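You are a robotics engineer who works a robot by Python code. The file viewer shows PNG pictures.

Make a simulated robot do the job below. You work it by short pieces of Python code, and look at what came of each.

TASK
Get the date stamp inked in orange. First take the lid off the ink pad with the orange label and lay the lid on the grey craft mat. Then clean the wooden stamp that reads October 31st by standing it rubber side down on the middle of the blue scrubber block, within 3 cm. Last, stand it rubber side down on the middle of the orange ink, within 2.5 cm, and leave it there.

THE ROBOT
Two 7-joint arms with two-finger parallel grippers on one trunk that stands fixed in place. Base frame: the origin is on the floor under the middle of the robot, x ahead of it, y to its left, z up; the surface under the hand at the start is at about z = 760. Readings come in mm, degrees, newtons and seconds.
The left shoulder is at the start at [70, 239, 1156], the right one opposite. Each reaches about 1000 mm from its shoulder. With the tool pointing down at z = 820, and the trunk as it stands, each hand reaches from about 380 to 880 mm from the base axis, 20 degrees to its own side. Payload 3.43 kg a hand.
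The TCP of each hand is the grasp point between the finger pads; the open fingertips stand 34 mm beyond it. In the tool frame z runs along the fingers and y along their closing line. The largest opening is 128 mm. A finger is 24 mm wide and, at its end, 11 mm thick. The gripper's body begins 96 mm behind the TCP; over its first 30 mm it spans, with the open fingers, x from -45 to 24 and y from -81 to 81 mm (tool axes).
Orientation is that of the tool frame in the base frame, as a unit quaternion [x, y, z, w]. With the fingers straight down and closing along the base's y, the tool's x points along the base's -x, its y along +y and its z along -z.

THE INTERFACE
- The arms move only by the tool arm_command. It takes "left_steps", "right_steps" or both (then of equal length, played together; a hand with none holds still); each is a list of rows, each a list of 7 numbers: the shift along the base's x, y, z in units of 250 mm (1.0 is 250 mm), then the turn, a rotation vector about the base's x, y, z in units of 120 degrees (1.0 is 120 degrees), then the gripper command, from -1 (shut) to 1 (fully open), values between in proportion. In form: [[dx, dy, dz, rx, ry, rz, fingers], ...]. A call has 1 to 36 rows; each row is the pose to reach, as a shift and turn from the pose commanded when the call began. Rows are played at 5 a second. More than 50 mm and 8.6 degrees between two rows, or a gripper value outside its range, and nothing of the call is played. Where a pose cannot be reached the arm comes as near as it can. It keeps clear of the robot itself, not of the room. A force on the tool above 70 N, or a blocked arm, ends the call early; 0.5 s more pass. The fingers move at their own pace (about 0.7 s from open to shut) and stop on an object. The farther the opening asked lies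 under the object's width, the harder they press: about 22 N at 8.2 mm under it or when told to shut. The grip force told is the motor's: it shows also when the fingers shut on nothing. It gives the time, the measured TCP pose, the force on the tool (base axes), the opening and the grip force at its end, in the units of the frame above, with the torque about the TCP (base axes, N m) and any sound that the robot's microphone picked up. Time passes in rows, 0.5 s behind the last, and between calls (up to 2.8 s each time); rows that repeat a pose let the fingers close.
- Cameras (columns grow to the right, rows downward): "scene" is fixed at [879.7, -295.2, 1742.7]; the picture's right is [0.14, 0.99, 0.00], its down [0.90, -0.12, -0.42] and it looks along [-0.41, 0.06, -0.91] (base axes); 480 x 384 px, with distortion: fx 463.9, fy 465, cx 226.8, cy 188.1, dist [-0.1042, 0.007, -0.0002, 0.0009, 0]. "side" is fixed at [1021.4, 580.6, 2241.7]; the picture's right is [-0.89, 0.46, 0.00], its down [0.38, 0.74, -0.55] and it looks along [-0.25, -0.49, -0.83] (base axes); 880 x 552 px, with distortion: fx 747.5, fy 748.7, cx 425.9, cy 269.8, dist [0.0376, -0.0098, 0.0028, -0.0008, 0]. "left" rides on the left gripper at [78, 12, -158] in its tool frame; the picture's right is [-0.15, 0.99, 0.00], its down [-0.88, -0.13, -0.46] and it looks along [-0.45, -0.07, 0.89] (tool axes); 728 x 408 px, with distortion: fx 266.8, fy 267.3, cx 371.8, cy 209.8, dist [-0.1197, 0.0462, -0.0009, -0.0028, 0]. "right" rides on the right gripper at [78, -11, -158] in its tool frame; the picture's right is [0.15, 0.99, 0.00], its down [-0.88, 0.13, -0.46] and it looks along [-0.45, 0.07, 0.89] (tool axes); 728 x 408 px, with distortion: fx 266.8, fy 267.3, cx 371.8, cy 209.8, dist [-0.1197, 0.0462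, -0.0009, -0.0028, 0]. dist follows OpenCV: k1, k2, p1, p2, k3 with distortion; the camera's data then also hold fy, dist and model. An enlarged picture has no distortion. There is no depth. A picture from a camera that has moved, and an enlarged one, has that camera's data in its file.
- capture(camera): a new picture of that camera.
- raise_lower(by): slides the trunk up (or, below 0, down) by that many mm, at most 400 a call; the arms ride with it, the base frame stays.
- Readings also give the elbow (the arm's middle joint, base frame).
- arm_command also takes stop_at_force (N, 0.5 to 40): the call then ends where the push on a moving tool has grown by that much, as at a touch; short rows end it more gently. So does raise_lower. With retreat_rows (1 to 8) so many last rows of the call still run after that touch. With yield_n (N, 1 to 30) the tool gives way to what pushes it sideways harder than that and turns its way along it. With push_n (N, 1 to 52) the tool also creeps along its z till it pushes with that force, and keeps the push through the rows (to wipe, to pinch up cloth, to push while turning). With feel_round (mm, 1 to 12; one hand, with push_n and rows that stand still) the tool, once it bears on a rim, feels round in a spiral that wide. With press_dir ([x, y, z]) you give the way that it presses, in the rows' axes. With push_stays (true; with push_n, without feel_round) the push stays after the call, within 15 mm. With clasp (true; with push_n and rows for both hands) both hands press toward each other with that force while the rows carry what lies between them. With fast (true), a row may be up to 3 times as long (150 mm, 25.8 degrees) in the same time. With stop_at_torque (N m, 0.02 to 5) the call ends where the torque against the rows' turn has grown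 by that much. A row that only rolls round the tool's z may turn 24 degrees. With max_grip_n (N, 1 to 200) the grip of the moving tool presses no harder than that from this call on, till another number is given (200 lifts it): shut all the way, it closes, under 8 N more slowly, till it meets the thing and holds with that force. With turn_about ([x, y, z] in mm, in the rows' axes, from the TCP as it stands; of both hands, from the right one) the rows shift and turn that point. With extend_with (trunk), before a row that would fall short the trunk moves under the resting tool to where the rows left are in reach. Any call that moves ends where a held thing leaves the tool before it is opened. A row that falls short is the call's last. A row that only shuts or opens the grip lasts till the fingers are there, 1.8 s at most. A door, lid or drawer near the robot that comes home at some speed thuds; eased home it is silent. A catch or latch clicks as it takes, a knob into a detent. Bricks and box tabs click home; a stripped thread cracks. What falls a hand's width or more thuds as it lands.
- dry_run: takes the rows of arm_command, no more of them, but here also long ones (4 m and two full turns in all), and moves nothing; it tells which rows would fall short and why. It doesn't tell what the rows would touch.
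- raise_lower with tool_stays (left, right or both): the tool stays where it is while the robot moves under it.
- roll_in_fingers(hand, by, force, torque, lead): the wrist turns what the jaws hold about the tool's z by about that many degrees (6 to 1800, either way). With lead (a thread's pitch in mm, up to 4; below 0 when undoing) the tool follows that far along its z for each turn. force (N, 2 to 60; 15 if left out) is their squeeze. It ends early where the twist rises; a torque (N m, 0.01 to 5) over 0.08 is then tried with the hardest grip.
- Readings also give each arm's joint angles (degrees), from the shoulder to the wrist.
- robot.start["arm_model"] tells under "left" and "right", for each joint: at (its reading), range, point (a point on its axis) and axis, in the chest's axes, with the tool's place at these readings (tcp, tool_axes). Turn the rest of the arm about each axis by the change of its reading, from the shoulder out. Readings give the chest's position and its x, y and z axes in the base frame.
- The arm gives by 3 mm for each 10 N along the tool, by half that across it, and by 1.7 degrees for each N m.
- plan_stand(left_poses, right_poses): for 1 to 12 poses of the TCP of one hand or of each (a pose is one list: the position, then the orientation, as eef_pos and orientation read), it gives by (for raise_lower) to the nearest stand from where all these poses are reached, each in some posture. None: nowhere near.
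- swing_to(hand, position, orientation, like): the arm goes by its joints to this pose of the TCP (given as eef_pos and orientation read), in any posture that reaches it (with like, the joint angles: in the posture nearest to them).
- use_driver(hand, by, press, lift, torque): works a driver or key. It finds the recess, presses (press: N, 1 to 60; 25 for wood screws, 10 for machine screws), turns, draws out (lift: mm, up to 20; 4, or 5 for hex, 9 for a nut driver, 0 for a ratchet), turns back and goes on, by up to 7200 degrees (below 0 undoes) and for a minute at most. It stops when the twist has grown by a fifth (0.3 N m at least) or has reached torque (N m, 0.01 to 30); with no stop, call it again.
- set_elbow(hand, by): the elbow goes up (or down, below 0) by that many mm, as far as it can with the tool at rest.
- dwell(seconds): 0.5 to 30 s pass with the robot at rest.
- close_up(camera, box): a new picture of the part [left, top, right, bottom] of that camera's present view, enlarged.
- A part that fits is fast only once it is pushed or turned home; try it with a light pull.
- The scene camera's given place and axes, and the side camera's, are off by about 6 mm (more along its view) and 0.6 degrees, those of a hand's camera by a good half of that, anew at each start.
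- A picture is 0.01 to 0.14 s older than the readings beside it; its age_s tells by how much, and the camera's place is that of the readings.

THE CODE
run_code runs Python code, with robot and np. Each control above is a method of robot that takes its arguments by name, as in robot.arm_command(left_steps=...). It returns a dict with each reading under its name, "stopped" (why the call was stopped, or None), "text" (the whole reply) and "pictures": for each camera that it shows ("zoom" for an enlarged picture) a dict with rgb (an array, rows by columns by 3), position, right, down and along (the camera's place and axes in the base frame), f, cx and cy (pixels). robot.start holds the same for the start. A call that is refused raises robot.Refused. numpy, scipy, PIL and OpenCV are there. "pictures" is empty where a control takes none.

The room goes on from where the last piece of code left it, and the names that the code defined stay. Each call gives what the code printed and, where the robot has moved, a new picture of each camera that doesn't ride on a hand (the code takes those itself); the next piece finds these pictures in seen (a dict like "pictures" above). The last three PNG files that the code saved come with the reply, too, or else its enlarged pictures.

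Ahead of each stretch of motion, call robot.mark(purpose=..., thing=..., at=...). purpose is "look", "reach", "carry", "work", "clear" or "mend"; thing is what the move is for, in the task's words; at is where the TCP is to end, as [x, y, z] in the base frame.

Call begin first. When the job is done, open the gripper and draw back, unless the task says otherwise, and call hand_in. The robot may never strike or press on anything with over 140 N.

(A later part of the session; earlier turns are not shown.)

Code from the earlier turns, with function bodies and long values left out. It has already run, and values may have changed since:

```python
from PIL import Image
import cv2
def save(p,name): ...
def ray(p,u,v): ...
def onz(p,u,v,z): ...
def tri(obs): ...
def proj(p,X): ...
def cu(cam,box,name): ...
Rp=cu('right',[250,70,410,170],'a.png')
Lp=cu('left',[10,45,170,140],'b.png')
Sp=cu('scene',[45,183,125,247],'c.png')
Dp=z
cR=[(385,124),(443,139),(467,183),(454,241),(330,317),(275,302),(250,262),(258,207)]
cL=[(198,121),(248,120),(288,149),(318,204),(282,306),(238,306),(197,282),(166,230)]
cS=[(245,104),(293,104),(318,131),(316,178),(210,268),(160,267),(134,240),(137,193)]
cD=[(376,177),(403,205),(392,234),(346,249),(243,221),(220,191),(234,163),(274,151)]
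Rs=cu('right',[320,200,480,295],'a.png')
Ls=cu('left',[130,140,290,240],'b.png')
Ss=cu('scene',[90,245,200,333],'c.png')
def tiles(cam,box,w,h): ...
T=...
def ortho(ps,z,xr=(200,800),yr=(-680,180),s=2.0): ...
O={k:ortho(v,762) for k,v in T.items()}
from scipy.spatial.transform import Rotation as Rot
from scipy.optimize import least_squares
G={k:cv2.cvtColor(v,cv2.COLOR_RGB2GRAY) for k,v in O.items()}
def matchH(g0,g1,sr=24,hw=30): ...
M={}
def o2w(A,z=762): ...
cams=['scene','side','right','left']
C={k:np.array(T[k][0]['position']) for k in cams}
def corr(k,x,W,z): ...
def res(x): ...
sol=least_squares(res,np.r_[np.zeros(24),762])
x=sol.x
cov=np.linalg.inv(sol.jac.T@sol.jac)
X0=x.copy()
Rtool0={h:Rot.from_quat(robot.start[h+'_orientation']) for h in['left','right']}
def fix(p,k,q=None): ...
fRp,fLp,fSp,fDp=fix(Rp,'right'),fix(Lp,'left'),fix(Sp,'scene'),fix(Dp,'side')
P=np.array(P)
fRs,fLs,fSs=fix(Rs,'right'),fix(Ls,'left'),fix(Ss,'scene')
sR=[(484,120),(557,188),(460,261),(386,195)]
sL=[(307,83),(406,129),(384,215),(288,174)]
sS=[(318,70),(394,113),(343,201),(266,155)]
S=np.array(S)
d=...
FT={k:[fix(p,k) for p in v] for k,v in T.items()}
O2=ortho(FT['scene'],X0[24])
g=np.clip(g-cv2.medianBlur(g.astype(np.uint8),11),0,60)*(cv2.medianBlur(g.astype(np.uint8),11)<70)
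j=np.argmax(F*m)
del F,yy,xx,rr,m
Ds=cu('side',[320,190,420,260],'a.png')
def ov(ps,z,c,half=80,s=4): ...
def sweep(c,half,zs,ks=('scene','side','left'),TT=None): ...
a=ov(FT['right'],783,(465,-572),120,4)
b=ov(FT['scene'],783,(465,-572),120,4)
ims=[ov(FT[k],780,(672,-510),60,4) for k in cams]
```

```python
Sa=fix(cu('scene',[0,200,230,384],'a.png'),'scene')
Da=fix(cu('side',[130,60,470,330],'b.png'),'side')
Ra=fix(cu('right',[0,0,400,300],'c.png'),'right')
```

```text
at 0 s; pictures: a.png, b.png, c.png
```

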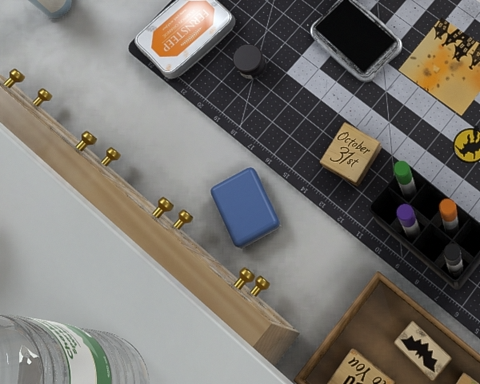

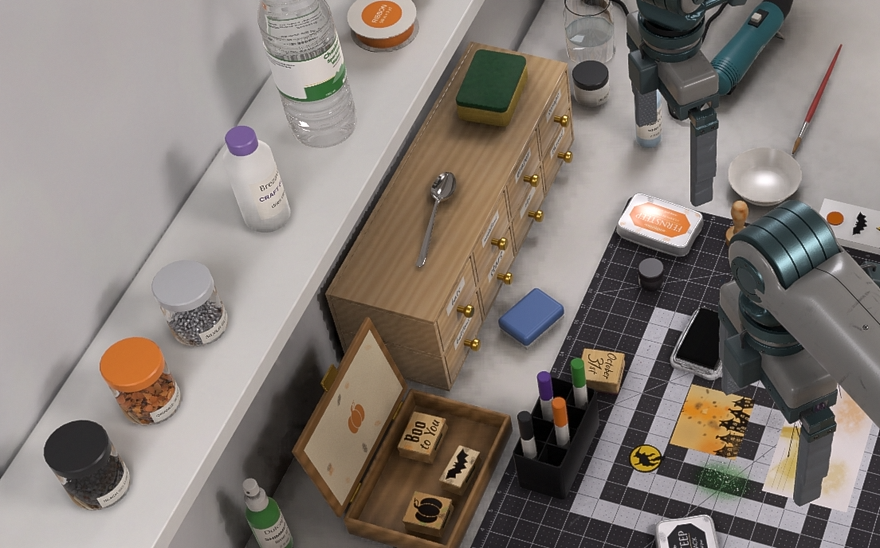

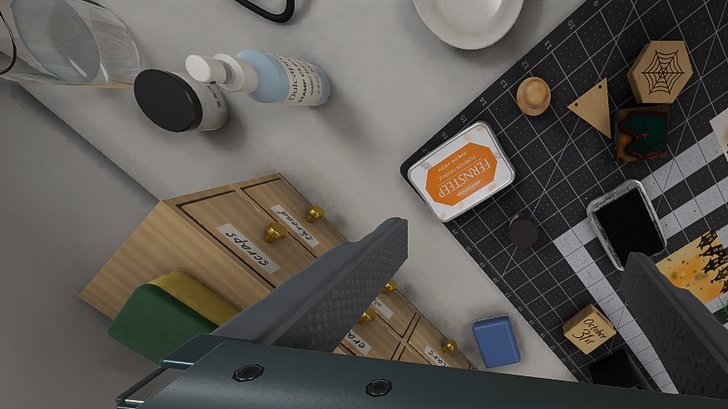

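```python
for n,a,b in [('green',(401,167),(577,363)),('purple',(405,211),(544,377)),('orange',(448,206),(559,402)),('chest corner',(270,324),(437,322)),
  ('knob up1',(246,273),(468,311)),('knob lo1',(262,283),(475,344)),('knob up2',(165,204),(502,243)),('knob lo2',(185,216),(507,278)),('knob up3',(88,137),(533,180)),('jar',(248,58),(651,268))]:
    X,e=tri([(Sa,*a),(Da,*b)]);print(n,X,e,'w',round((X[0]-X[1])/2**.5))
print('spray top',tri([(Ra,198,68),(Da,650,88)]), onz(Ra,310,86,761))
print('dauber top',tri([(Ra,535,93),(Da,739,205)]))
# shelf front edge: intersect two planes
def plane(p,a,b):
    o,d1=ray(p,*a);_,d2=ray(p,*b);n=np.cross(d1,d2);return n/np.linalg.norm(n),o
n1,o1=plane(Sa,(0,124),(292,383))
for uv in [(472,0),(163,548)]:
    o,d=ray(Da,*uv);X=o+d*(n1@(o1-o))/(n1@d);print('shelf',X,'w',(X[0]-X[1])/2**.5)
print('scrub w',(672+511)/2**.5)
fDs=fix(Ds,'side')
print('scrub base corner',tri([(fDs,233,331),(fLs,281,267)]),tri([(fDs,377,206),(fLs,181,166),(fRs,204,123)]))
def qd(az): # fingers down, closing line (tool y) at azimuth az
    return (Rot.from_euler('z',az-90,degrees=True)*Rot.from_quat([0,1,0,0]))
for n,p,azs in [('lid',[465,-572,806],[38.5,128.5,218.5]),('stamp',[631,-398,805],[144,54,-36]),('scrub',[672,-511,825],[144,110,45,20,-36])]:
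    for az in azs:
        r=robot.plan_stand(right_poses=[list(p)+list(qd(az).as_quat())]);print(n,az,r['text'].replace('\n',' ')[:200])
print(robot.start['arm_model']['right'])
```

```text
green [ 680.3 -340.7  895.8] [0.5, 0.5] w 722
purple [ 719.9 -341.3  894.1] [0.3, 0.3] w 750
orange [ 720.5 -302.2  896.6] [0.5, 0.5] w 723
chest corner [ 796.5 -466.8  891.5] [2.2, 2.2] w 893
knob up1 [ 748.9 -495.2  852.6] [1.1, 1.1] w 880
knob lo1 [ 750.  -494.   790.1] [0.2, 0.2] w 880
knob up2 [ 674.8 -568.7  855.3] [0.2, 0.2] w 879
knob lo2 [ 675.  -568.9  789.8] [0.6, 0.6] w 880
knob up3 [ 600.1 -643.4  855.7] [1.1, 1.1] w 879
jar [ 514.  -498.9  793.2] [0.5, 0.5] w 716
spray top (array([ 403.3, -734. ,  857.7]), [13.0, 13.0]) [ 407.2 -725.1  761. ]
dauber top (array([ 385.4, -510.7,  830.2]), [0.1, 0.1])
shelf [ 658.  -595.  1195.7] w 886.0201845387767
shelf [1121.3 -134.6 1178.6] w 888.0551443158797
scrub w 836.5073221436857
scrub base corner (array([ 692.3, -478.3,  762. ]), [0.3, 0.3]) (array([ 632.1, -502. ,  761.6]), [0.5, 1.0, 0.6])
lid 38.5 by: 0.0
lid 128.5 by: 0.0
lid 218.5 by: 0.0
stamp 144 by: 0.0
stamp 54 by: 0.0
stamp -36 by: 0.0
scrub 144 by: -100.0
scrub 110 by: -100.0
scrub 45 by: -100.0
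scrub 20 by: -100.0
scrub -36 by: -100.0
{'at': [63.88, 77.1, -47.7, 111.56, 90.7, -107.54, 32.43], 'range': [[-66.0, 170.0], [-23.0, 147.0], [-147.0, 147.0], [2.0, 144.0], [-164.0, 164.0], [-115.0, 115.0], [-172.0, 172.0]], 'point': [[65.6, -160.7, 1.0], [65.6, -236.9, 1.1], [91.4, -362.2, -11.1], [182.4, -649.2, -30.2], [286.2, -621.6, 3.2], [470.0, -504.3, 73.0], [470.3, -504.5, 18.0]], 'axis': [[0.0, -1.0, 0.0022], [-0.4368, -0.002, -0.8996], [0.2008, -0.975, -0.0953], [-0.2671, -0.1481, 0.9522], [0.8028, 0.5124, 0.3049], [0.5363, -0.844, 0.0064], [0.0065, -0.0034, -1.0]], 'slides': [False, False, False, False, False, False, False], 'tcp': [471.5, -505.1, -163.0], 'tool_axes': [[-1.0, -0.0001, -0.0065], [0.0, 1.0, -0.0034], [0.0065, -0.0034, -1.0]]}
at 0 s; pictures: scene, side
```

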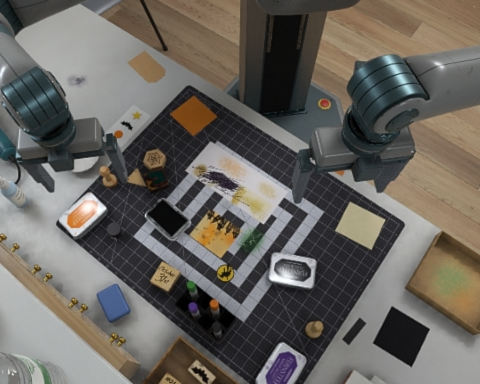

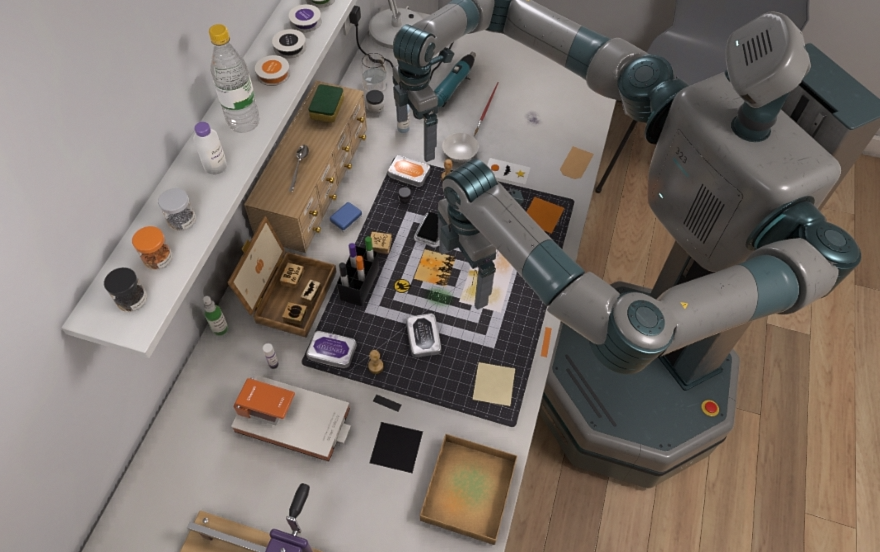

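```python
def rect(c,az,a,b):
    u=np.array([np.cos(np.radians(az)),np.sin(np.radians(az))]);v=np.array([-u[1],u[0]]);c=np.array(c[:2],float)
    return np.array([c+u*a/2*i+v*b/2*j for i,j in[(1,1),(1,-1),(-1,-1),(-1,1)]])
xr=(300,760);yr=(-660,-200);s=2
def topx(Pp): return np.round(np.stack([(Pp[:,1]-yr[0])*s,(Pp[:,0]-xr[0])*s],1)).astype(np.int32)
ims=[]
for k in['scene','right']:
    im=ortho(FT[k],770,xr,yr,s).copy()
    for c,az in[((566,-452),45)]:
        cv2.polylines(im,[topx(rect(c,az,67,99))],True,(255,0,0),1);cv2.polylines(im,[topx(rect(c,az,102,24))],True,(0,255,0),1)
    ims.append(im)
Image.fromarray(np.hstack(ims)).save('a.png')
cur_p=np.array(robot.start['right_eef_pos'],float);cur_R=Rot.from_quat(robot.start['right_orientation'])
def row(p,R,g): return list((np.array(p)-cur_p)/250)+list(np.degrees((R*cur_R.inv()).as_rotvec())/120)+[float(g)]
route=[([465,-572,880],38.5),([465,-572,806],38.5),([465,-572,860],38.5),([566,-452,860],45),([566,-452,800],45),([566,-452,860],45),([631,-398,860],144),([631,-398,805],144),([631,-398,860],144),([660,-480,860],60),([672,-511,850],21),([672,-511,822],21),([672,-511,860],21),([465,-572,860],38.5),([465,-572,820],38.5)]
print(robot.dry_run(right_steps=[row(p,qd(a),1) for p,a in route])['text'])
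```

```text
every row is in reach
at 0 s; pictures: scene, side, a.png
```

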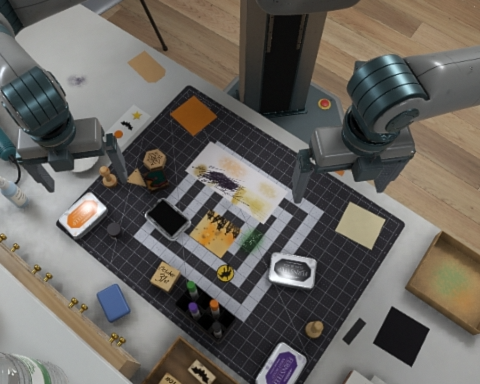

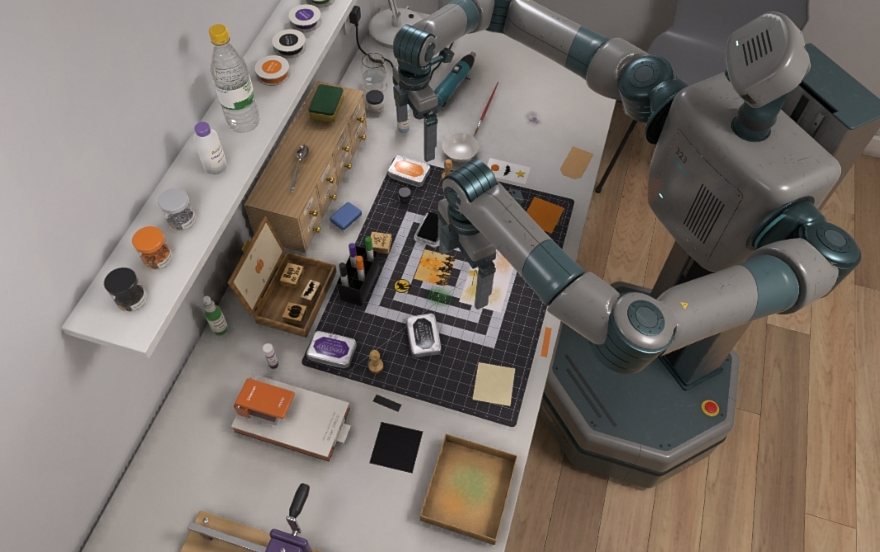

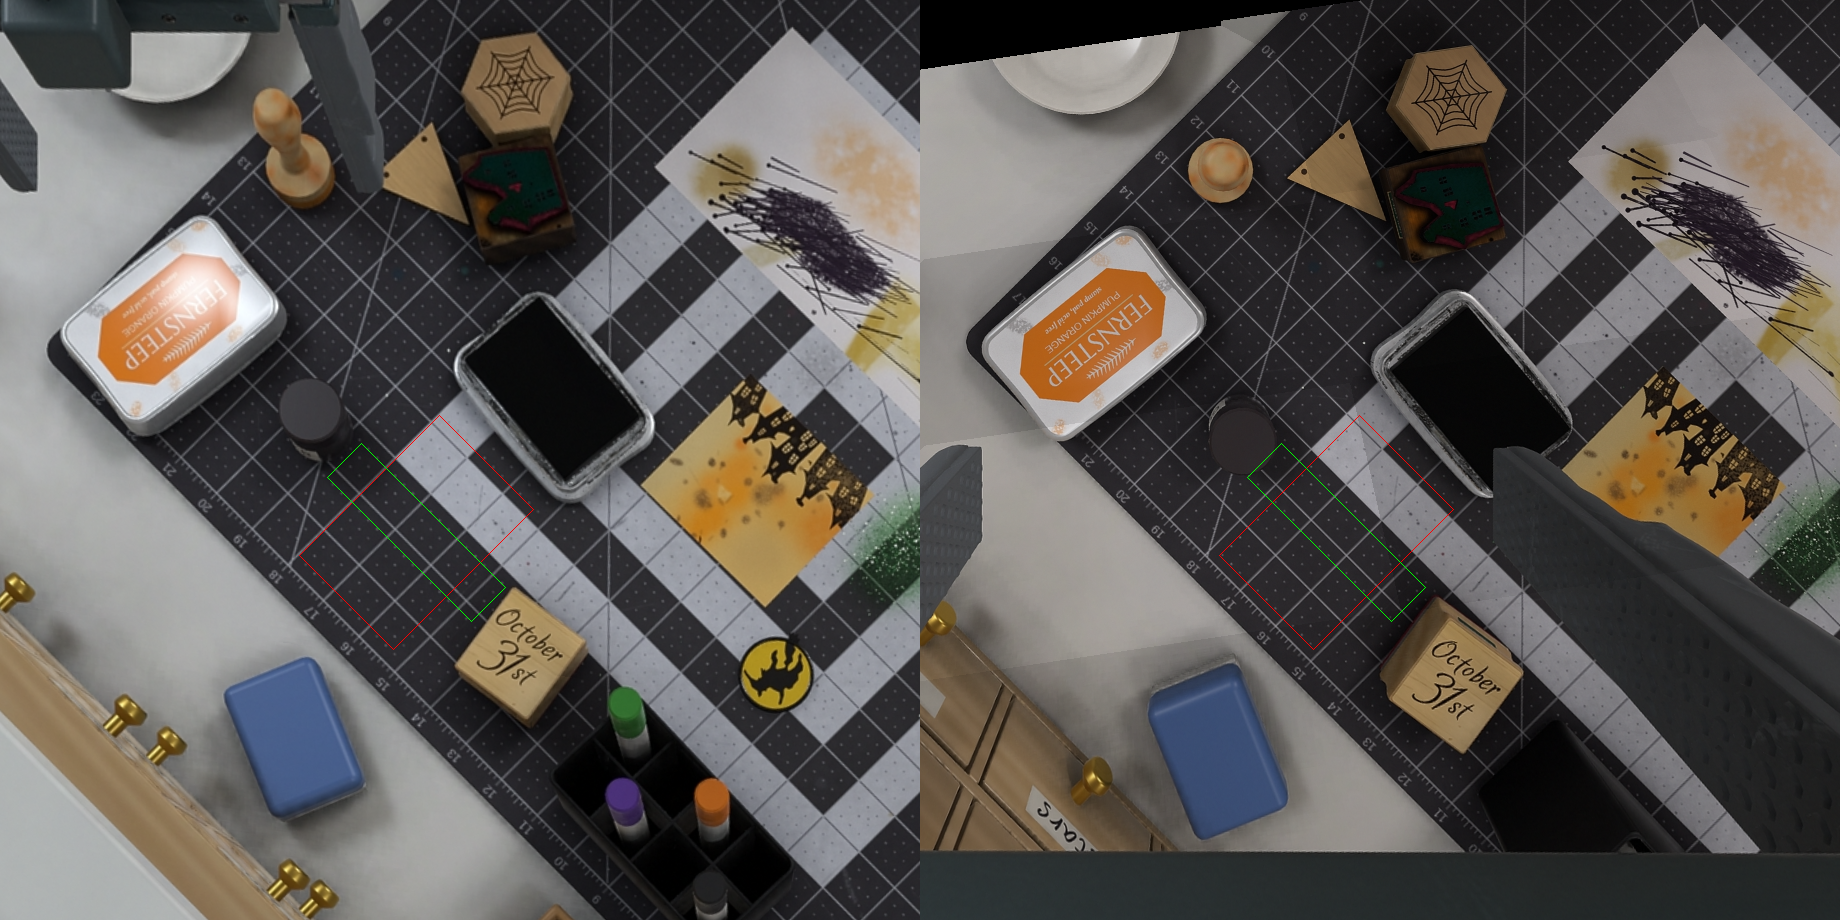

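```python
def sd_rect(Pq,c,az,a,b,r=0):
    u=np.array([np.cos(np.radians(az)),np.sin(np.radians(az))]);v=np.array([-u[1],u[0]]);d=Pq-np.array(c[:2])
    q=np.stack([np.abs(d@u)-a/2+r,np.abs(d@v)-b/2+r],1)
    return np.linalg.norm(np.maximum(q,0),axis=1)+np.minimum(q.max(1),0)-r
def poly_pts(Pp,n=25): return np.vstack([np.linspace(Pp[i],Pp[(i+1)%len(Pp)],n) for i in range(len(Pp))])
def circ(c,r): t=np.linspace(0,6.283,30);return np.array(c)+r*np.stack([np.cos(t),np.sin(t)],1)
px=lambda L:np.array([[300+v/2,-660+u/2] for u,v in L])
obs=np.vstack([circ((514,-499),15.5),circ((385,-510),16),poly_pts(rect((465,-572),38.5,67,99)),poly_pts(S[:,:2]),
 poly_pts(px([(525,292),(550,295),(655,418),(652,440),(580,501),(555,498),(455,382),(457,355)])),poly_pts(px([(432,122),(468,224),(368,178)])),
 poly_pts(px([(460,160),(565,145),(585,240),(487,263)])),poly_pts(px([(643,485),(755,370),(877,488),(765,607)])),poly_pts(px([(655,165),(792,28),(1115,345),(975,485)]))])
out=[]
for cx in np.arange(420,600,2.):
  for cy in np.arange(-520,-420,2.):
    if np.min(np.linalg.norm(obs-[cx,cy],axis=1))<40: continue
    for az in range(0,180,5):
        Rr=rect((cx,cy),az,57,89);edge=781-5-((Rr[:,0]-Rr[:,1])/2**.5).max()
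        a=sd_rect(obs,(cx,cy),az,67,99,9).min();b=sd_rect(obs,(cx,cy),az,104,24).min()
        out.append((min(a,b+2,edge+3),cx,cy,az,a,b,edge))
out=np.array(sorted(out,reverse=True));print(out[:12]);print(out[out[:,1]<500][:4]);print(out[out[:,3]>45][:4])
```

```text
[[   8.   584.  -466.   135.     8.    33.4    5. ]
 [   7.8  582.  -464.   135.     7.8   30.5    7.9]
 [   7.5  580.  -464.   130.     7.5   29.8    5.5]
 [   7.4  582.  -462.   140.     7.4   28.5    5.5]
 [   7.4  580.  -462.   135.     7.4   27.7   10.7]
 [   7.4  566.  -448.   140.     7.4    7.5   26.7]
 [   7.3  580.  -460.   140.     7.3   25.7    8.3]
 [   7.3  578.  -458.   140.     7.3   22.9   11.2]
 [   7.2  568.  -450.   140.     7.2   10.3   23.9]
 [   7.1  572.  -454.    45.    18.     5.1    6. ]
 [   7.1  578.  -462.   130.     7.1   27.     8.3]
 [   7.1  576.  -456.   140.     7.1   20.1   14. ]]
[[   1.4  446.  -474.   130.     1.4   -0.2   93.2]
 [   0.8  446.  -474.   135.     1.1   -1.2   97. ]
 [   0.4  450.  -472.    75.     0.7   -1.6   71.3]
 [   0.2  444.  -474.   130.     0.8   -1.8   94.6]]
[[   8.   584.  -466.   135.     8.    33.4    5. ]
 [   7.8  582.  -464.   135.     7.8   30.5    7.9]
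 [   7.5  580.  -464.   130.     7.5   29.8    5.5]
 [   7.4  582.  -462.   140.     7.4   28.5    5.5]]
at 0 s; pictures: none, as the robot has not moved
```

```python
route=[([465,-572,850],38.5),([465,-572,806],38.5),([465,-572,850],38.5),([571,-454,850],40),([571,-454,800],40),([571,-454,850],40),([631,-398,850],-36),([631,-398,805],-36),([631,-398,850],-36),([672,-511,850],21),([672,-511,822],21),([672,-511,850],21),([465,-572,860],38.5),([465,-572,820],38.5)]
print(robot.dry_run(right_steps=[row(p,qd(a),1) for p,a in route])['text'])
cur_az=90.;cur_gap=128.
def bez(Pc,t):
    Pc=[np.array(p,float) for p in Pc]
    while len(Pc)>1: Pc=[(1-t)*a+t*b for a,b in zip(Pc[:-1],Pc[1:])]
    return Pc[0]
sm=lambda t:(lambda u:u*u*(3-2*u))(np.clip(t,0,1))
def plan(ctrl,az=None,gap=None,n=10,rot=(0,1),grip=(0,1)):
    az=cur_az if az is None else az;gap=cur_gap if gap is None else gap
    ts=np.linspace(0,1,400);Q=np.array([bez([cur_p]+list(ctrl),t) for t in ts]);L=np.r_[0,np.cumsum(np.linalg.norm(np.diff(Q,axis=0),axis=1))]+ts*1e-9
    out=[]
    for i in range(1,n+1):
        t=i/n;f=sm(t);p=np.array([np.interp(f*L[-1],L,Q[:,k]) for k in range(3)])
        a=cur_az+(az-cur_az)*sm((t-rot[0])/(rot[1]-rot[0]));g=cur_gap+(gap-cur_gap)*np.clip((t-grip[0])/(grip[1]-grip[0]),0,1)
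        out.append((p,a,g))
    return out
def show(r):
    print({k:r[k] for k in r if k.startswith('right') or k in('stopped','time_s','chest position')})
    ex=[l for l in r['text'].split('\n') if not l.startswith(('left','right','chest','trunk','time'))];print(ex)
def play(pl,**kw):
    global cur_p,cur_R,cur_az,cur_gap,last
    last=robot.arm_command(right_steps=[row(p,qd(a),g/64-1) for p,a,g in pl],**kw)
    cur_p,cur_az,cur_gap=np.array(pl[-1][0]),pl[-1][1],pl[-1][2];cur_R=qd(cur_az)
    if last['stopped']: cur_p=np.array(last['right_eef_pos'],float)
    show(last);return last
robot.mark(purpose='reach',thing='lid of the ink pad with the orange label',at=[465,-572,806])
play(plan([[468,-560,940],[465,-572,900],[465,-572,845]],az=38.5,gap=90,n=11,rot=(0,1),grip=(0,0.8)))
q=last['right_orientation']
R1=fix(robot.capture(camera='right')['pictures']['right'],'right',q);save(R1,'a.png')
R1z=fix(cu('right',[230,70,520,260],'b.png'),'right',q)
```

```text
every row is in reach
{'stopped': None, 'time_s': 3.4, 'right_eef_pos': [465.7, -572.8, 847.0], 'right_orientation': [0.436, 0.9, 0.0, -0.002], 'right_ft_force': [0.0, -0.5, 0.6], 'right_torque': [-0.01, -0.03, 0.01], 'right_finger_gap': 90.3, 'right_grasp_force': 0.1, 'right_joint angles': [47.5, 83.6, -54.3, 106.0, 83.9, -84.8, 73.0], 'right_elbow': [139.6, -661.4, 1118.4], "right joints allow a turn about the tool's z of": [100.0, -240.0], 'chest position': [4.1, -3.2, 1155.4]}
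[]
at 3 s; pictures: scene, side, a.png, b.png
```

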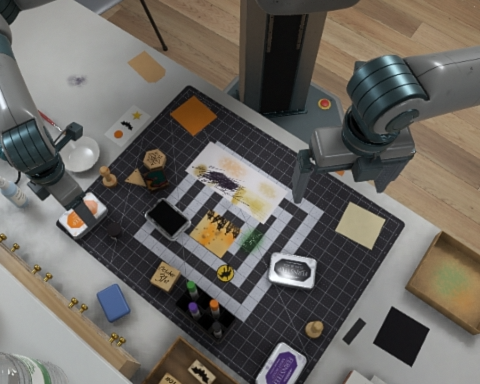

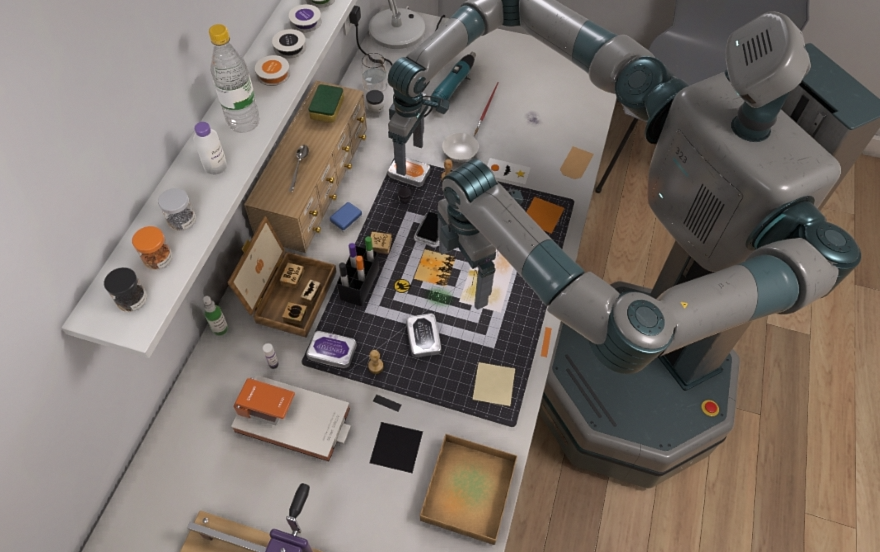

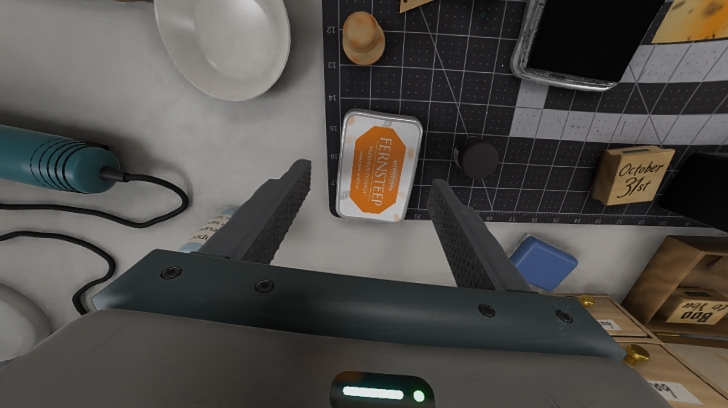

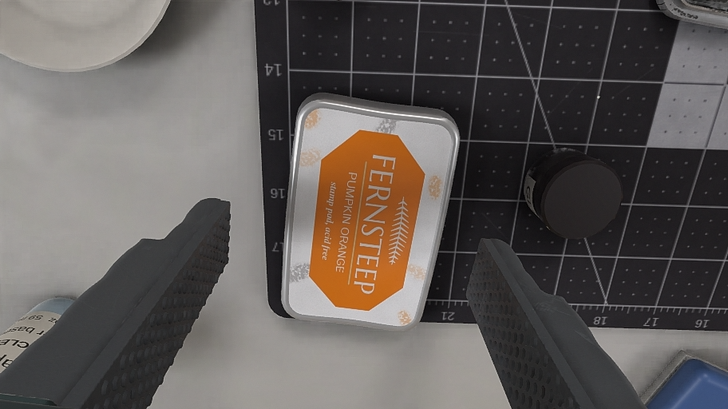

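```python
c1=[(360,129),(395,134),(422,171),(402,287),(369,311),(336,307),(309,276),(321,160)]
Q=np.array([onz(R1z,*a,783.2) for a in c1]);d=Q[[0,1,2,7]].mean(0)-Q[[3,4,5,6]].mean(0)
print(Q,Q.mean(0),np.degrees(np.arctan2(d[1],d[0])),np.linalg.norm(d),np.linalg.norm(P[:4].mean(0)-P[4:].mean(0)))
def drawf(p,name,r):
    im=np.asarray(p['rgb']).astype(np.uint8).copy();k=2;im=cv2.resize(im,None,fx=k,fy=k,interpolation=cv2.INTER_CUBIC)
    R=Rot.from_quat(r['right_orientation']);t=np.array(r['right_eef_pos']);g=r['right_finger_gap']/2
    for sg in(1,-1):
        Pp=R.apply([[12,sg*g,34],[-12,sg*g,34],[-12,sg*(g+11),34],[12,sg*(g+11),34]])+t
        cv2.polylines(im,[np.round((proj(p,Pp)+0.5)*k-0.5).astype(np.int32)],True,(0,255,0),1)
    Image.fromarray(im).save(name)
S1=fix(cu('scene',[35,175,125,247],'a.png'),'scene');drawf(S1,'a.png',last)
D1=fix(cu('side',[365,135,455,192],'b.png'),'side');drawf(D1,'b.png',last)
drawf(R1z,'c.png',last)
```

```text
[[ 433.4 -543.6  783.2]
 [ 444.2 -535.   783.2]
 [ 462.5 -536.6  783.2]
 [ 495.9 -576.5  783.2]
 [ 494.7 -595.5  783.2]
 [ 482.9 -605.   783.2]
 [ 463.7 -603.   783.2]
 [ 431.4 -563.2  783.2]] [ 463.6 -569.8  783.2] 129.42055505194594 65.24514091682104 64.69574381613879
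at 3 s; pictures: a.png, b.png, c.png
```

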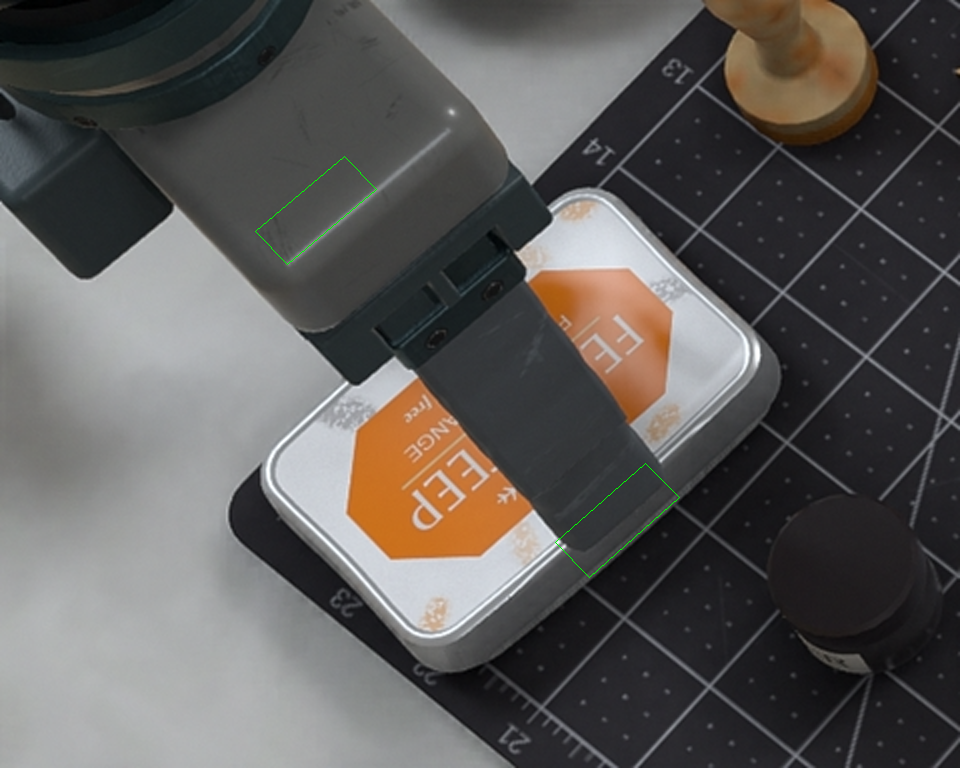

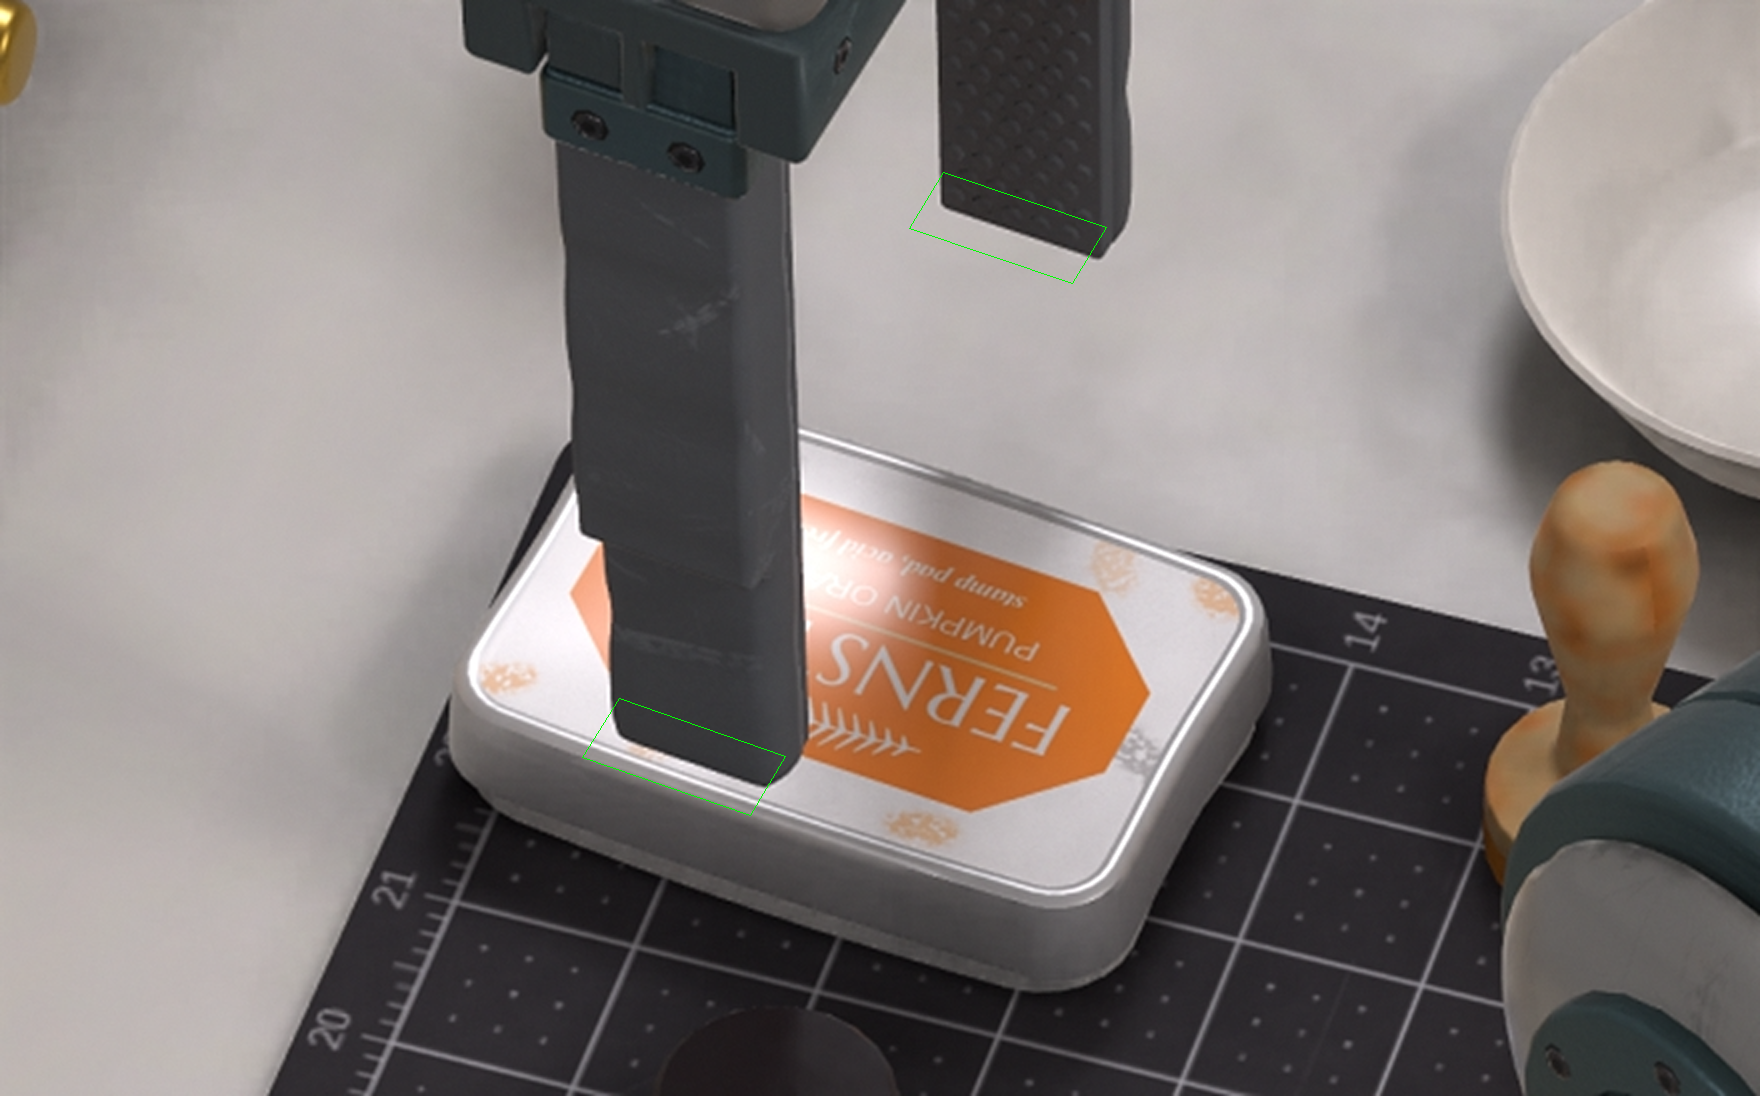

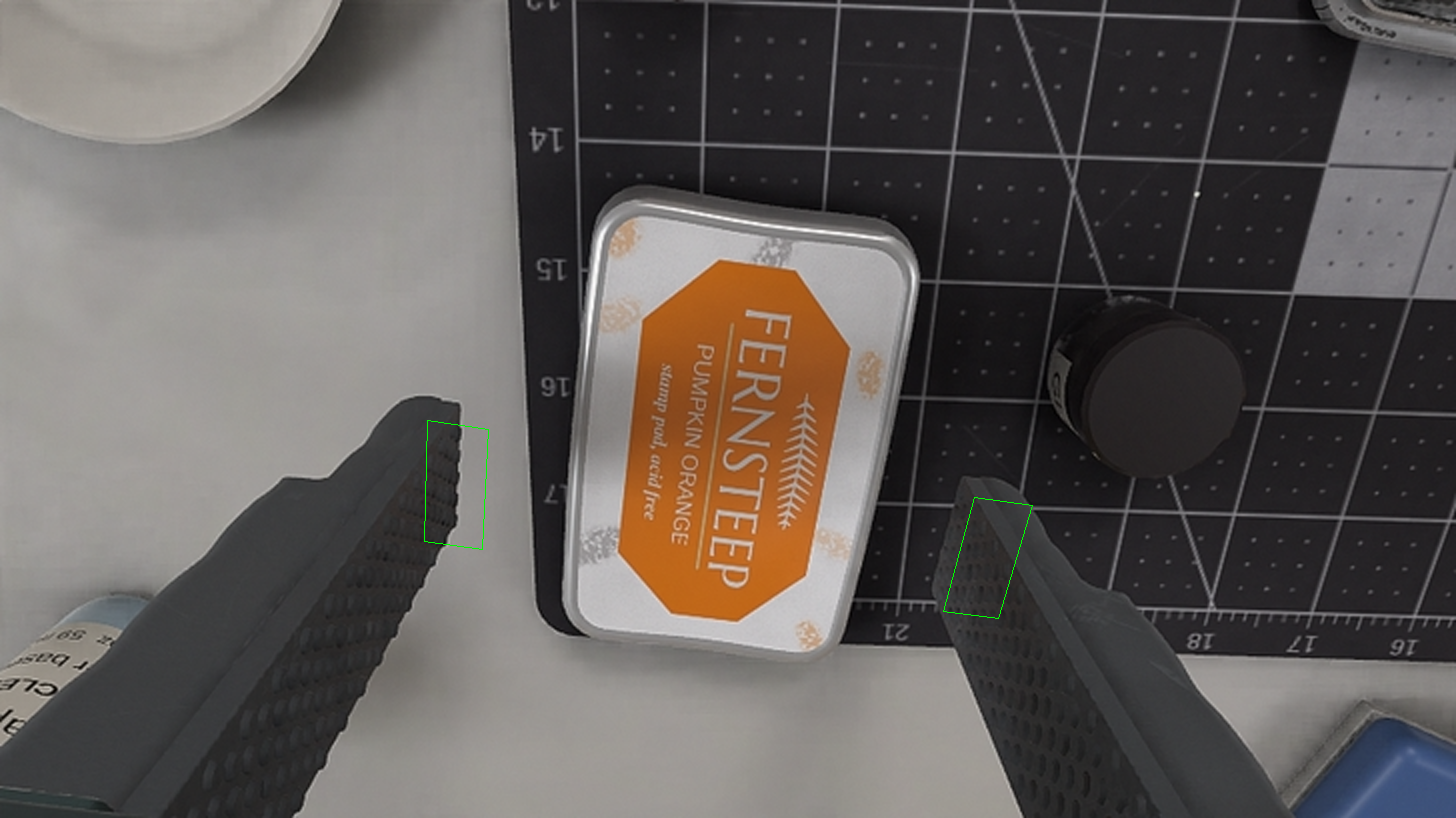

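```python
T1=tiles('right',[300,0,700,230],220,124)
r1=dict(last)
g1=cv2.cvtColor(ortho(T1,762),cv2.COLOR_RGB2GRAY)
A1,B1,n=matchH(G['scene'],g1);print(n,len(A1))
rawR=robot.close_up(camera='right',box=[230,70,520,260])['pictures']['zoom']
rawD=robot.close_up(camera='side',box=[365,135,455,192])['pictures']['zoom']
Rq=Rot.from_quat(r1['right_orientation']);tq=np.array(r1['right_eef_pos']);Dq=Rq*Rtool0['right'].inv();g=r1['right_finger_gap']/2
def fixx(p,dp,rv):
    R=Rot.from_rotvec(np.radians(rv));p=dict(p);p['position']=np.array(p['position'])+dp
    for a in['right','down','along']:p[a]=R.apply(np.array(p[a]))
    return p
tipsT=np.array([[12,-g,34],[-12,-g,34],[12,g,34],[-12,g,34]])
uvR=(np.array([[461,404],[457,526],[962,476],[934,592]])+.5)/2-.5
uvD=(np.array([[1102,258],[941,205]])+.5)/2-.5
def res2(x):
    z=x[24];r=[]
    # x[25:31], x[31:37]: reading errors of the right hand at start and now
    xs=x.copy();xs[12:18]=x[12:18]+x[25:31]
    for k,(A,B) in M.items():
        r.append(((corr('scene',xs,o2w(A[::4]),z)-corr(k,xs,o2w(B[::4]),z))[:,:2]/0.4).ravel())
    dp=Dq.apply(x[12:15]);rv=Dq.apply(x[15:18]);c=np.array(T1[0]['position'])
    d=Rot.from_rotvec(np.radians(rv+x[34:37])).apply(o2w(B1)-c);o=c+dp+x[31:34]
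    W=o+d*((z-o[2])/d[:,2])[:,None]
    r.append(((corr('scene',xs,o2w(A1),z)-W)[:,:2]/0.5).ravel())
    tips=Rq.apply(tipsT)+tq
    r.append(((proj(fixx(rawR,dp,rv),tips)-uvR)/2.0).ravel())
    tips2=Rot.from_rotvec(np.radians(x[34:37])).apply(tips-c)+c+x[31:34]
    r.append(((proj(fixx(rawD,x[6:9],x[9:12]),tips2[:2])-uvD)/2.0).ravel())
    for i,k in enumerate(cams):
        s=1 if i<2 else 0.6
        r.append(x[6*i:6*i+3]/(4.5*s));r.append(x[6*i+3:6*i+6]/(0.4*s))
    r.append(x[25:37]/np.tile([.8,.8,.8,.15,.15,.15],2))
    r.append([(z-761)/4])
    return np.concatenate(r)
sol=least_squares(res2,np.r_[X0,np.zeros(12)]);x=sol.x
np.set_printoptions(precision=2,suppress=True)
print(x[:24].reshape(4,6),x[24],x[25:].reshape(2,6),sol.fun[-49:-37])
print(np.sqrt(np.diag(np.linalg.inv(sol.jac.T@sol.jac)))[[0,1,2,12,13,14,24]])
X1=x.copy()
def fx(p,k,q=None):
    i=cams.index(k);dp=X1[6*i:6*i+3].copy();rv=X1[6*i+3:6*i+6].copy()
    if k=='right':
        if q is None: dp+=X1[25:28];rv+=X1[28:31]
        else: D=Rot.from_quat(q)*Rtool0[k].inv();dp=D.apply(dp);rv=D.apply(rv)
    return fixx(p,dp,rv)
P=np.array([tri([(fx(Rp,'right'),*a),(fx(Lp,'left'),*b),(fx(Sp,'scene'),*c)])[0] for a,b,c in zip(cR,cL,cS)]);print('lid',P.mean(0))
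S=np.array([tri([(fx(Rs,'right'),*a),(fx(Ls,'left'),*b),(fx(Ss,'scene'),*c)])[0] for a,b,c in zip(sR,sL,sS)]);print('stamp',S.mean(0))
Q=np.array([onz(fx(rawR,'right',r1['right_orientation']),*a,P.mean(0)[2]) for a in c1]);d=Q[[0,1,2,7]].mean(0)-Q[[3,4,5,6]].mean(0);print(Q.mean(0),np.degrees(np.arctan2(d[1],d[0])))
print(robot.capture(camera='scene')['text'])
```

```text
102 85
[[ 2.42  5.12 -6.26 -0.56 -0.21  0.19]
 [-0.47  3.12 -1.24  0.03  0.06 -0.01]
 [ 5.52  3.98 -3.56 -0.16 -0.01  0.1 ]
 [ 3.15  0.64 -0.53 -0.46  0.2   0.03]] 762.3518454349061 [[-0.25 -1.2   0.33 -0.17  0.07 -0.03]
 [-0.09  0.88 -0.1   0.06  0.06 -0.01]] [ 0.93 -0.24  0.49  0.17 -0.13 -0.4  -0.97 -0.25 -0.54  0.14 -1.19 -0.24]
[1.31 1.34 1.64 0.48 0.49 0.68 0.96]
lid [ 469.49 -569.57  781.47]
stamp [ 635.29 -395.36  786.09]
[ 469.71 -570.92  781.47] 129.56890270733888
taken
at 3 s; pictures: 088_zoom.png, 089_zoom.png, 090_zoom.png
```

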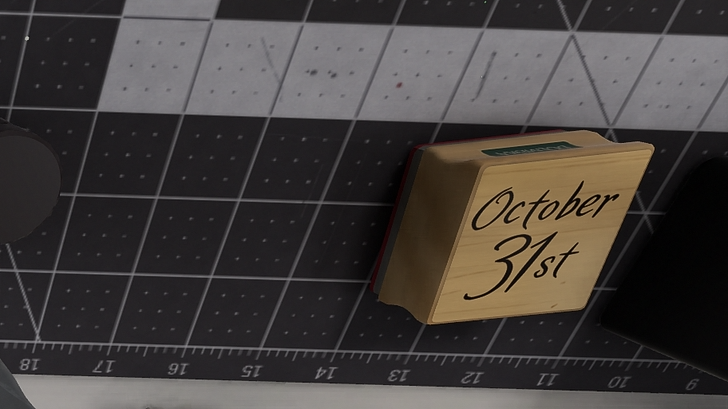

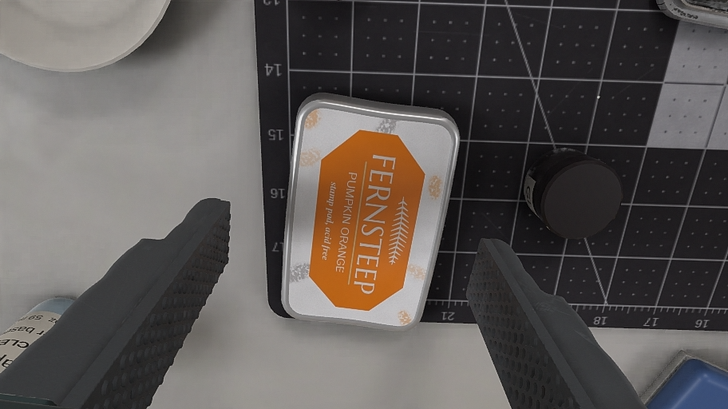

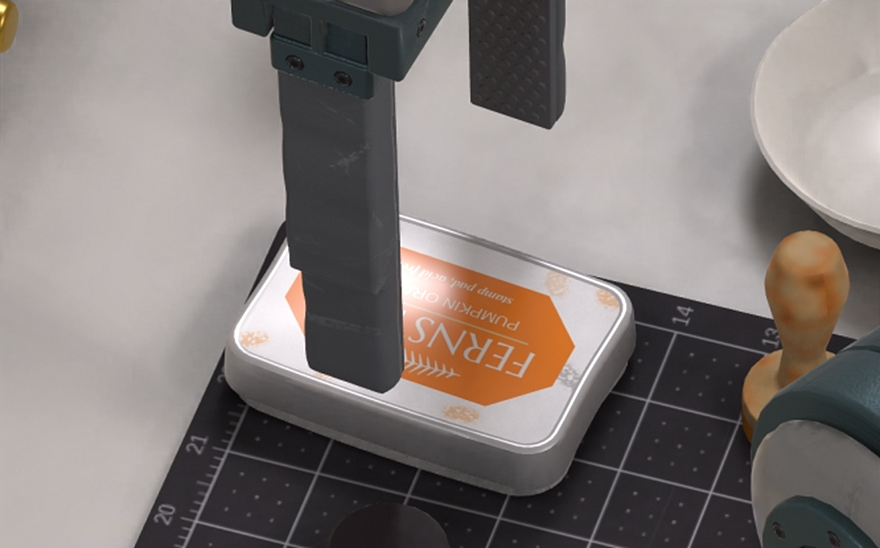

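```python
robot.mark(purpose='reach',thing='lid of the ink pad with the orange label',at=[470,-570,805])
pl=plan([[468.9,-569.7,835],[468.9,-569.7,825],[468.9,-569.7,803.2]],az=39.3,gap=84,n=6)
pl+=[(pl[-1][0],39.3,50)]
play(pl,max_grip_n=10)
q=last['right_orientation']
R2z=fx(cu('right',[230,90,520,280],'a.png'),'right',q)
D2=fx(cu('side',[365,135,455,192],'b.png'),'side')
```

```text
{'stopped': None, 'time_s': 6.6, 'right_eef_pos': [467.1, -570.9, 805.0], 'right_orientation': [0.428, 0.904, -0.002, -0.002], 'right_ft_force': [0.2, 0.2, 1.1], 'right_torque': [0.02, -0.04, 0.02], 'right_finger_gap': 66.1, 'right_grasp_force': 8.7, 'right_joint angles': [44.3, 81.7, -56.0, 104.4, 81.2, -80.6, 72.2], 'right_elbow': [144.0, -659.4, 1107.3], "right joints allow a turn about the tool's z of": [100.0, -240.0], 'chest position': [4.0, -3.1, 1155.4]}
[]
at 7 s; pictures: scene, side, a.png, b.png
```

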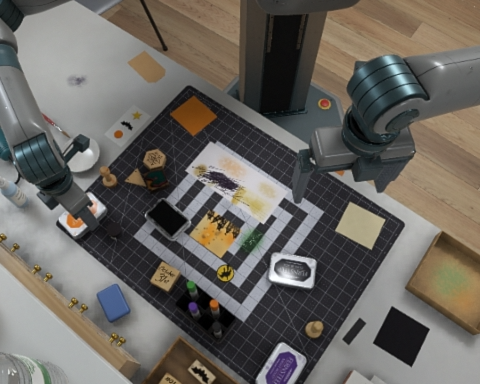

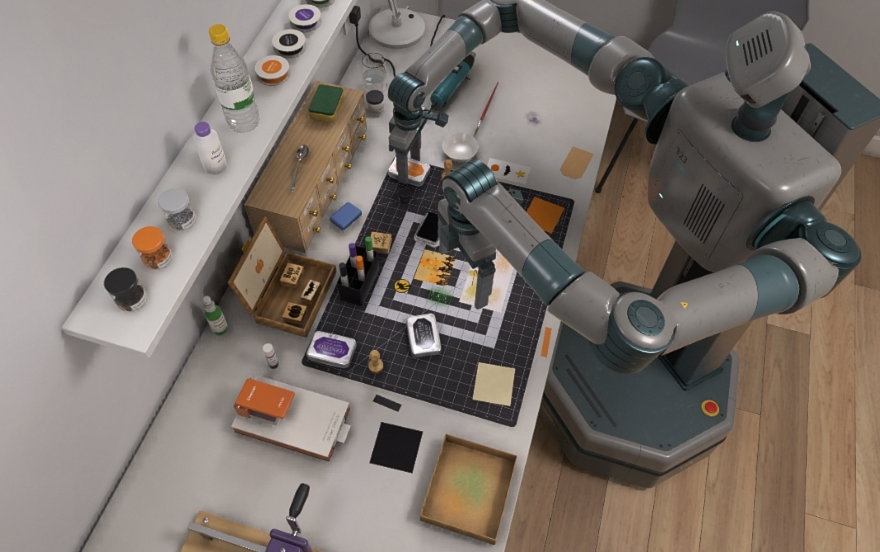

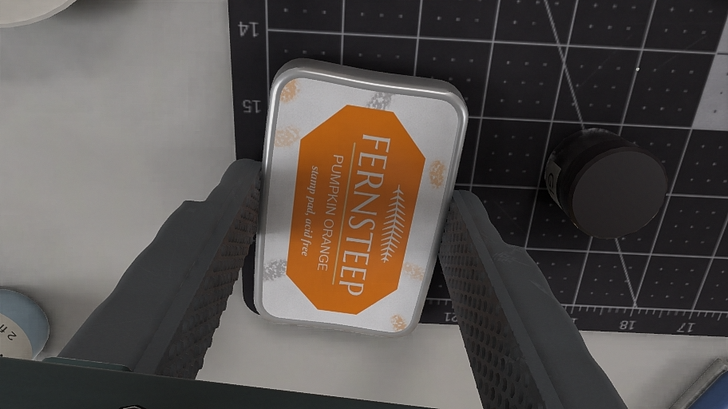

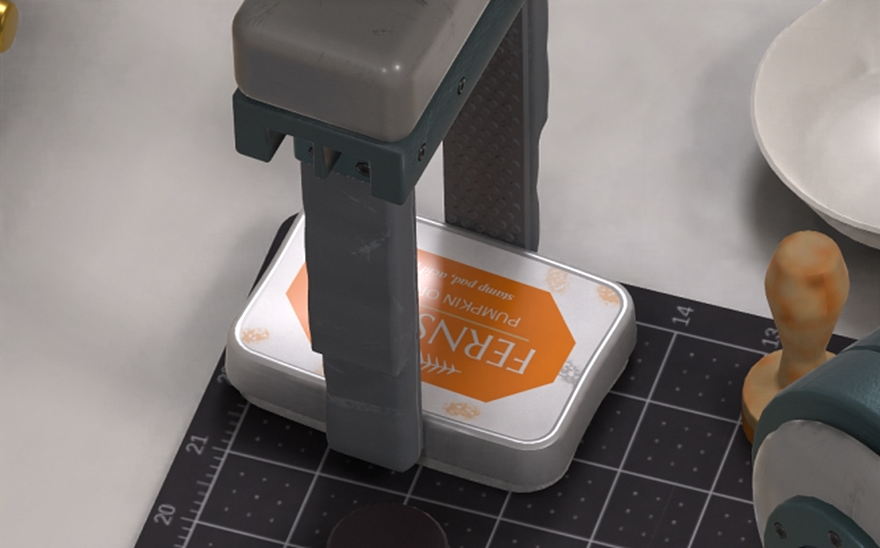

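```python
robot.mark(purpose='carry',thing='lid of the ink pad with the orange label',at=[575,-451,799])
p0=cur_p.copy()
play([(p0+[0,0,dz],39.3,50) for dz in(1.5,5,10,17,25,32,36)])
q=last['right_orientation']
R3z=fx(cu('right',[230,60,620,280],'a.png'),'right',q)
D3=fx(cu('side',[365,135,455,192],'b.png'),'side')
L3=fx(cu('left',[0,30,170,140],'c.png'),'left')
```

```text
{'stopped': None, 'time_s': 8.4, 'right_eef_pos': [466.9, -570.6, 840.2], 'right_orientation': [0.428, 0.904, -0.002, -0.003], 'right_ft_force': [0.7, -0.2, 0.4], 'right_torque': [0.02, 0.0, 0.01], 'right_finger_gap': 66.5, 'right_grasp_force': 0.0, 'right_joint angles': [46.7, 82.8, -53.8, 106.0, 83.2, -84.8, 72.6], 'right_elbow': [141.4, -660.2, 1115.0], "right joints allow a turn about the tool's z of": [100.0, -240.0], 'chest position': [4.1, -3.2, 1155.4]}
[]
at 9 s; pictures: scene, side, a.png, b.png, c.png
```

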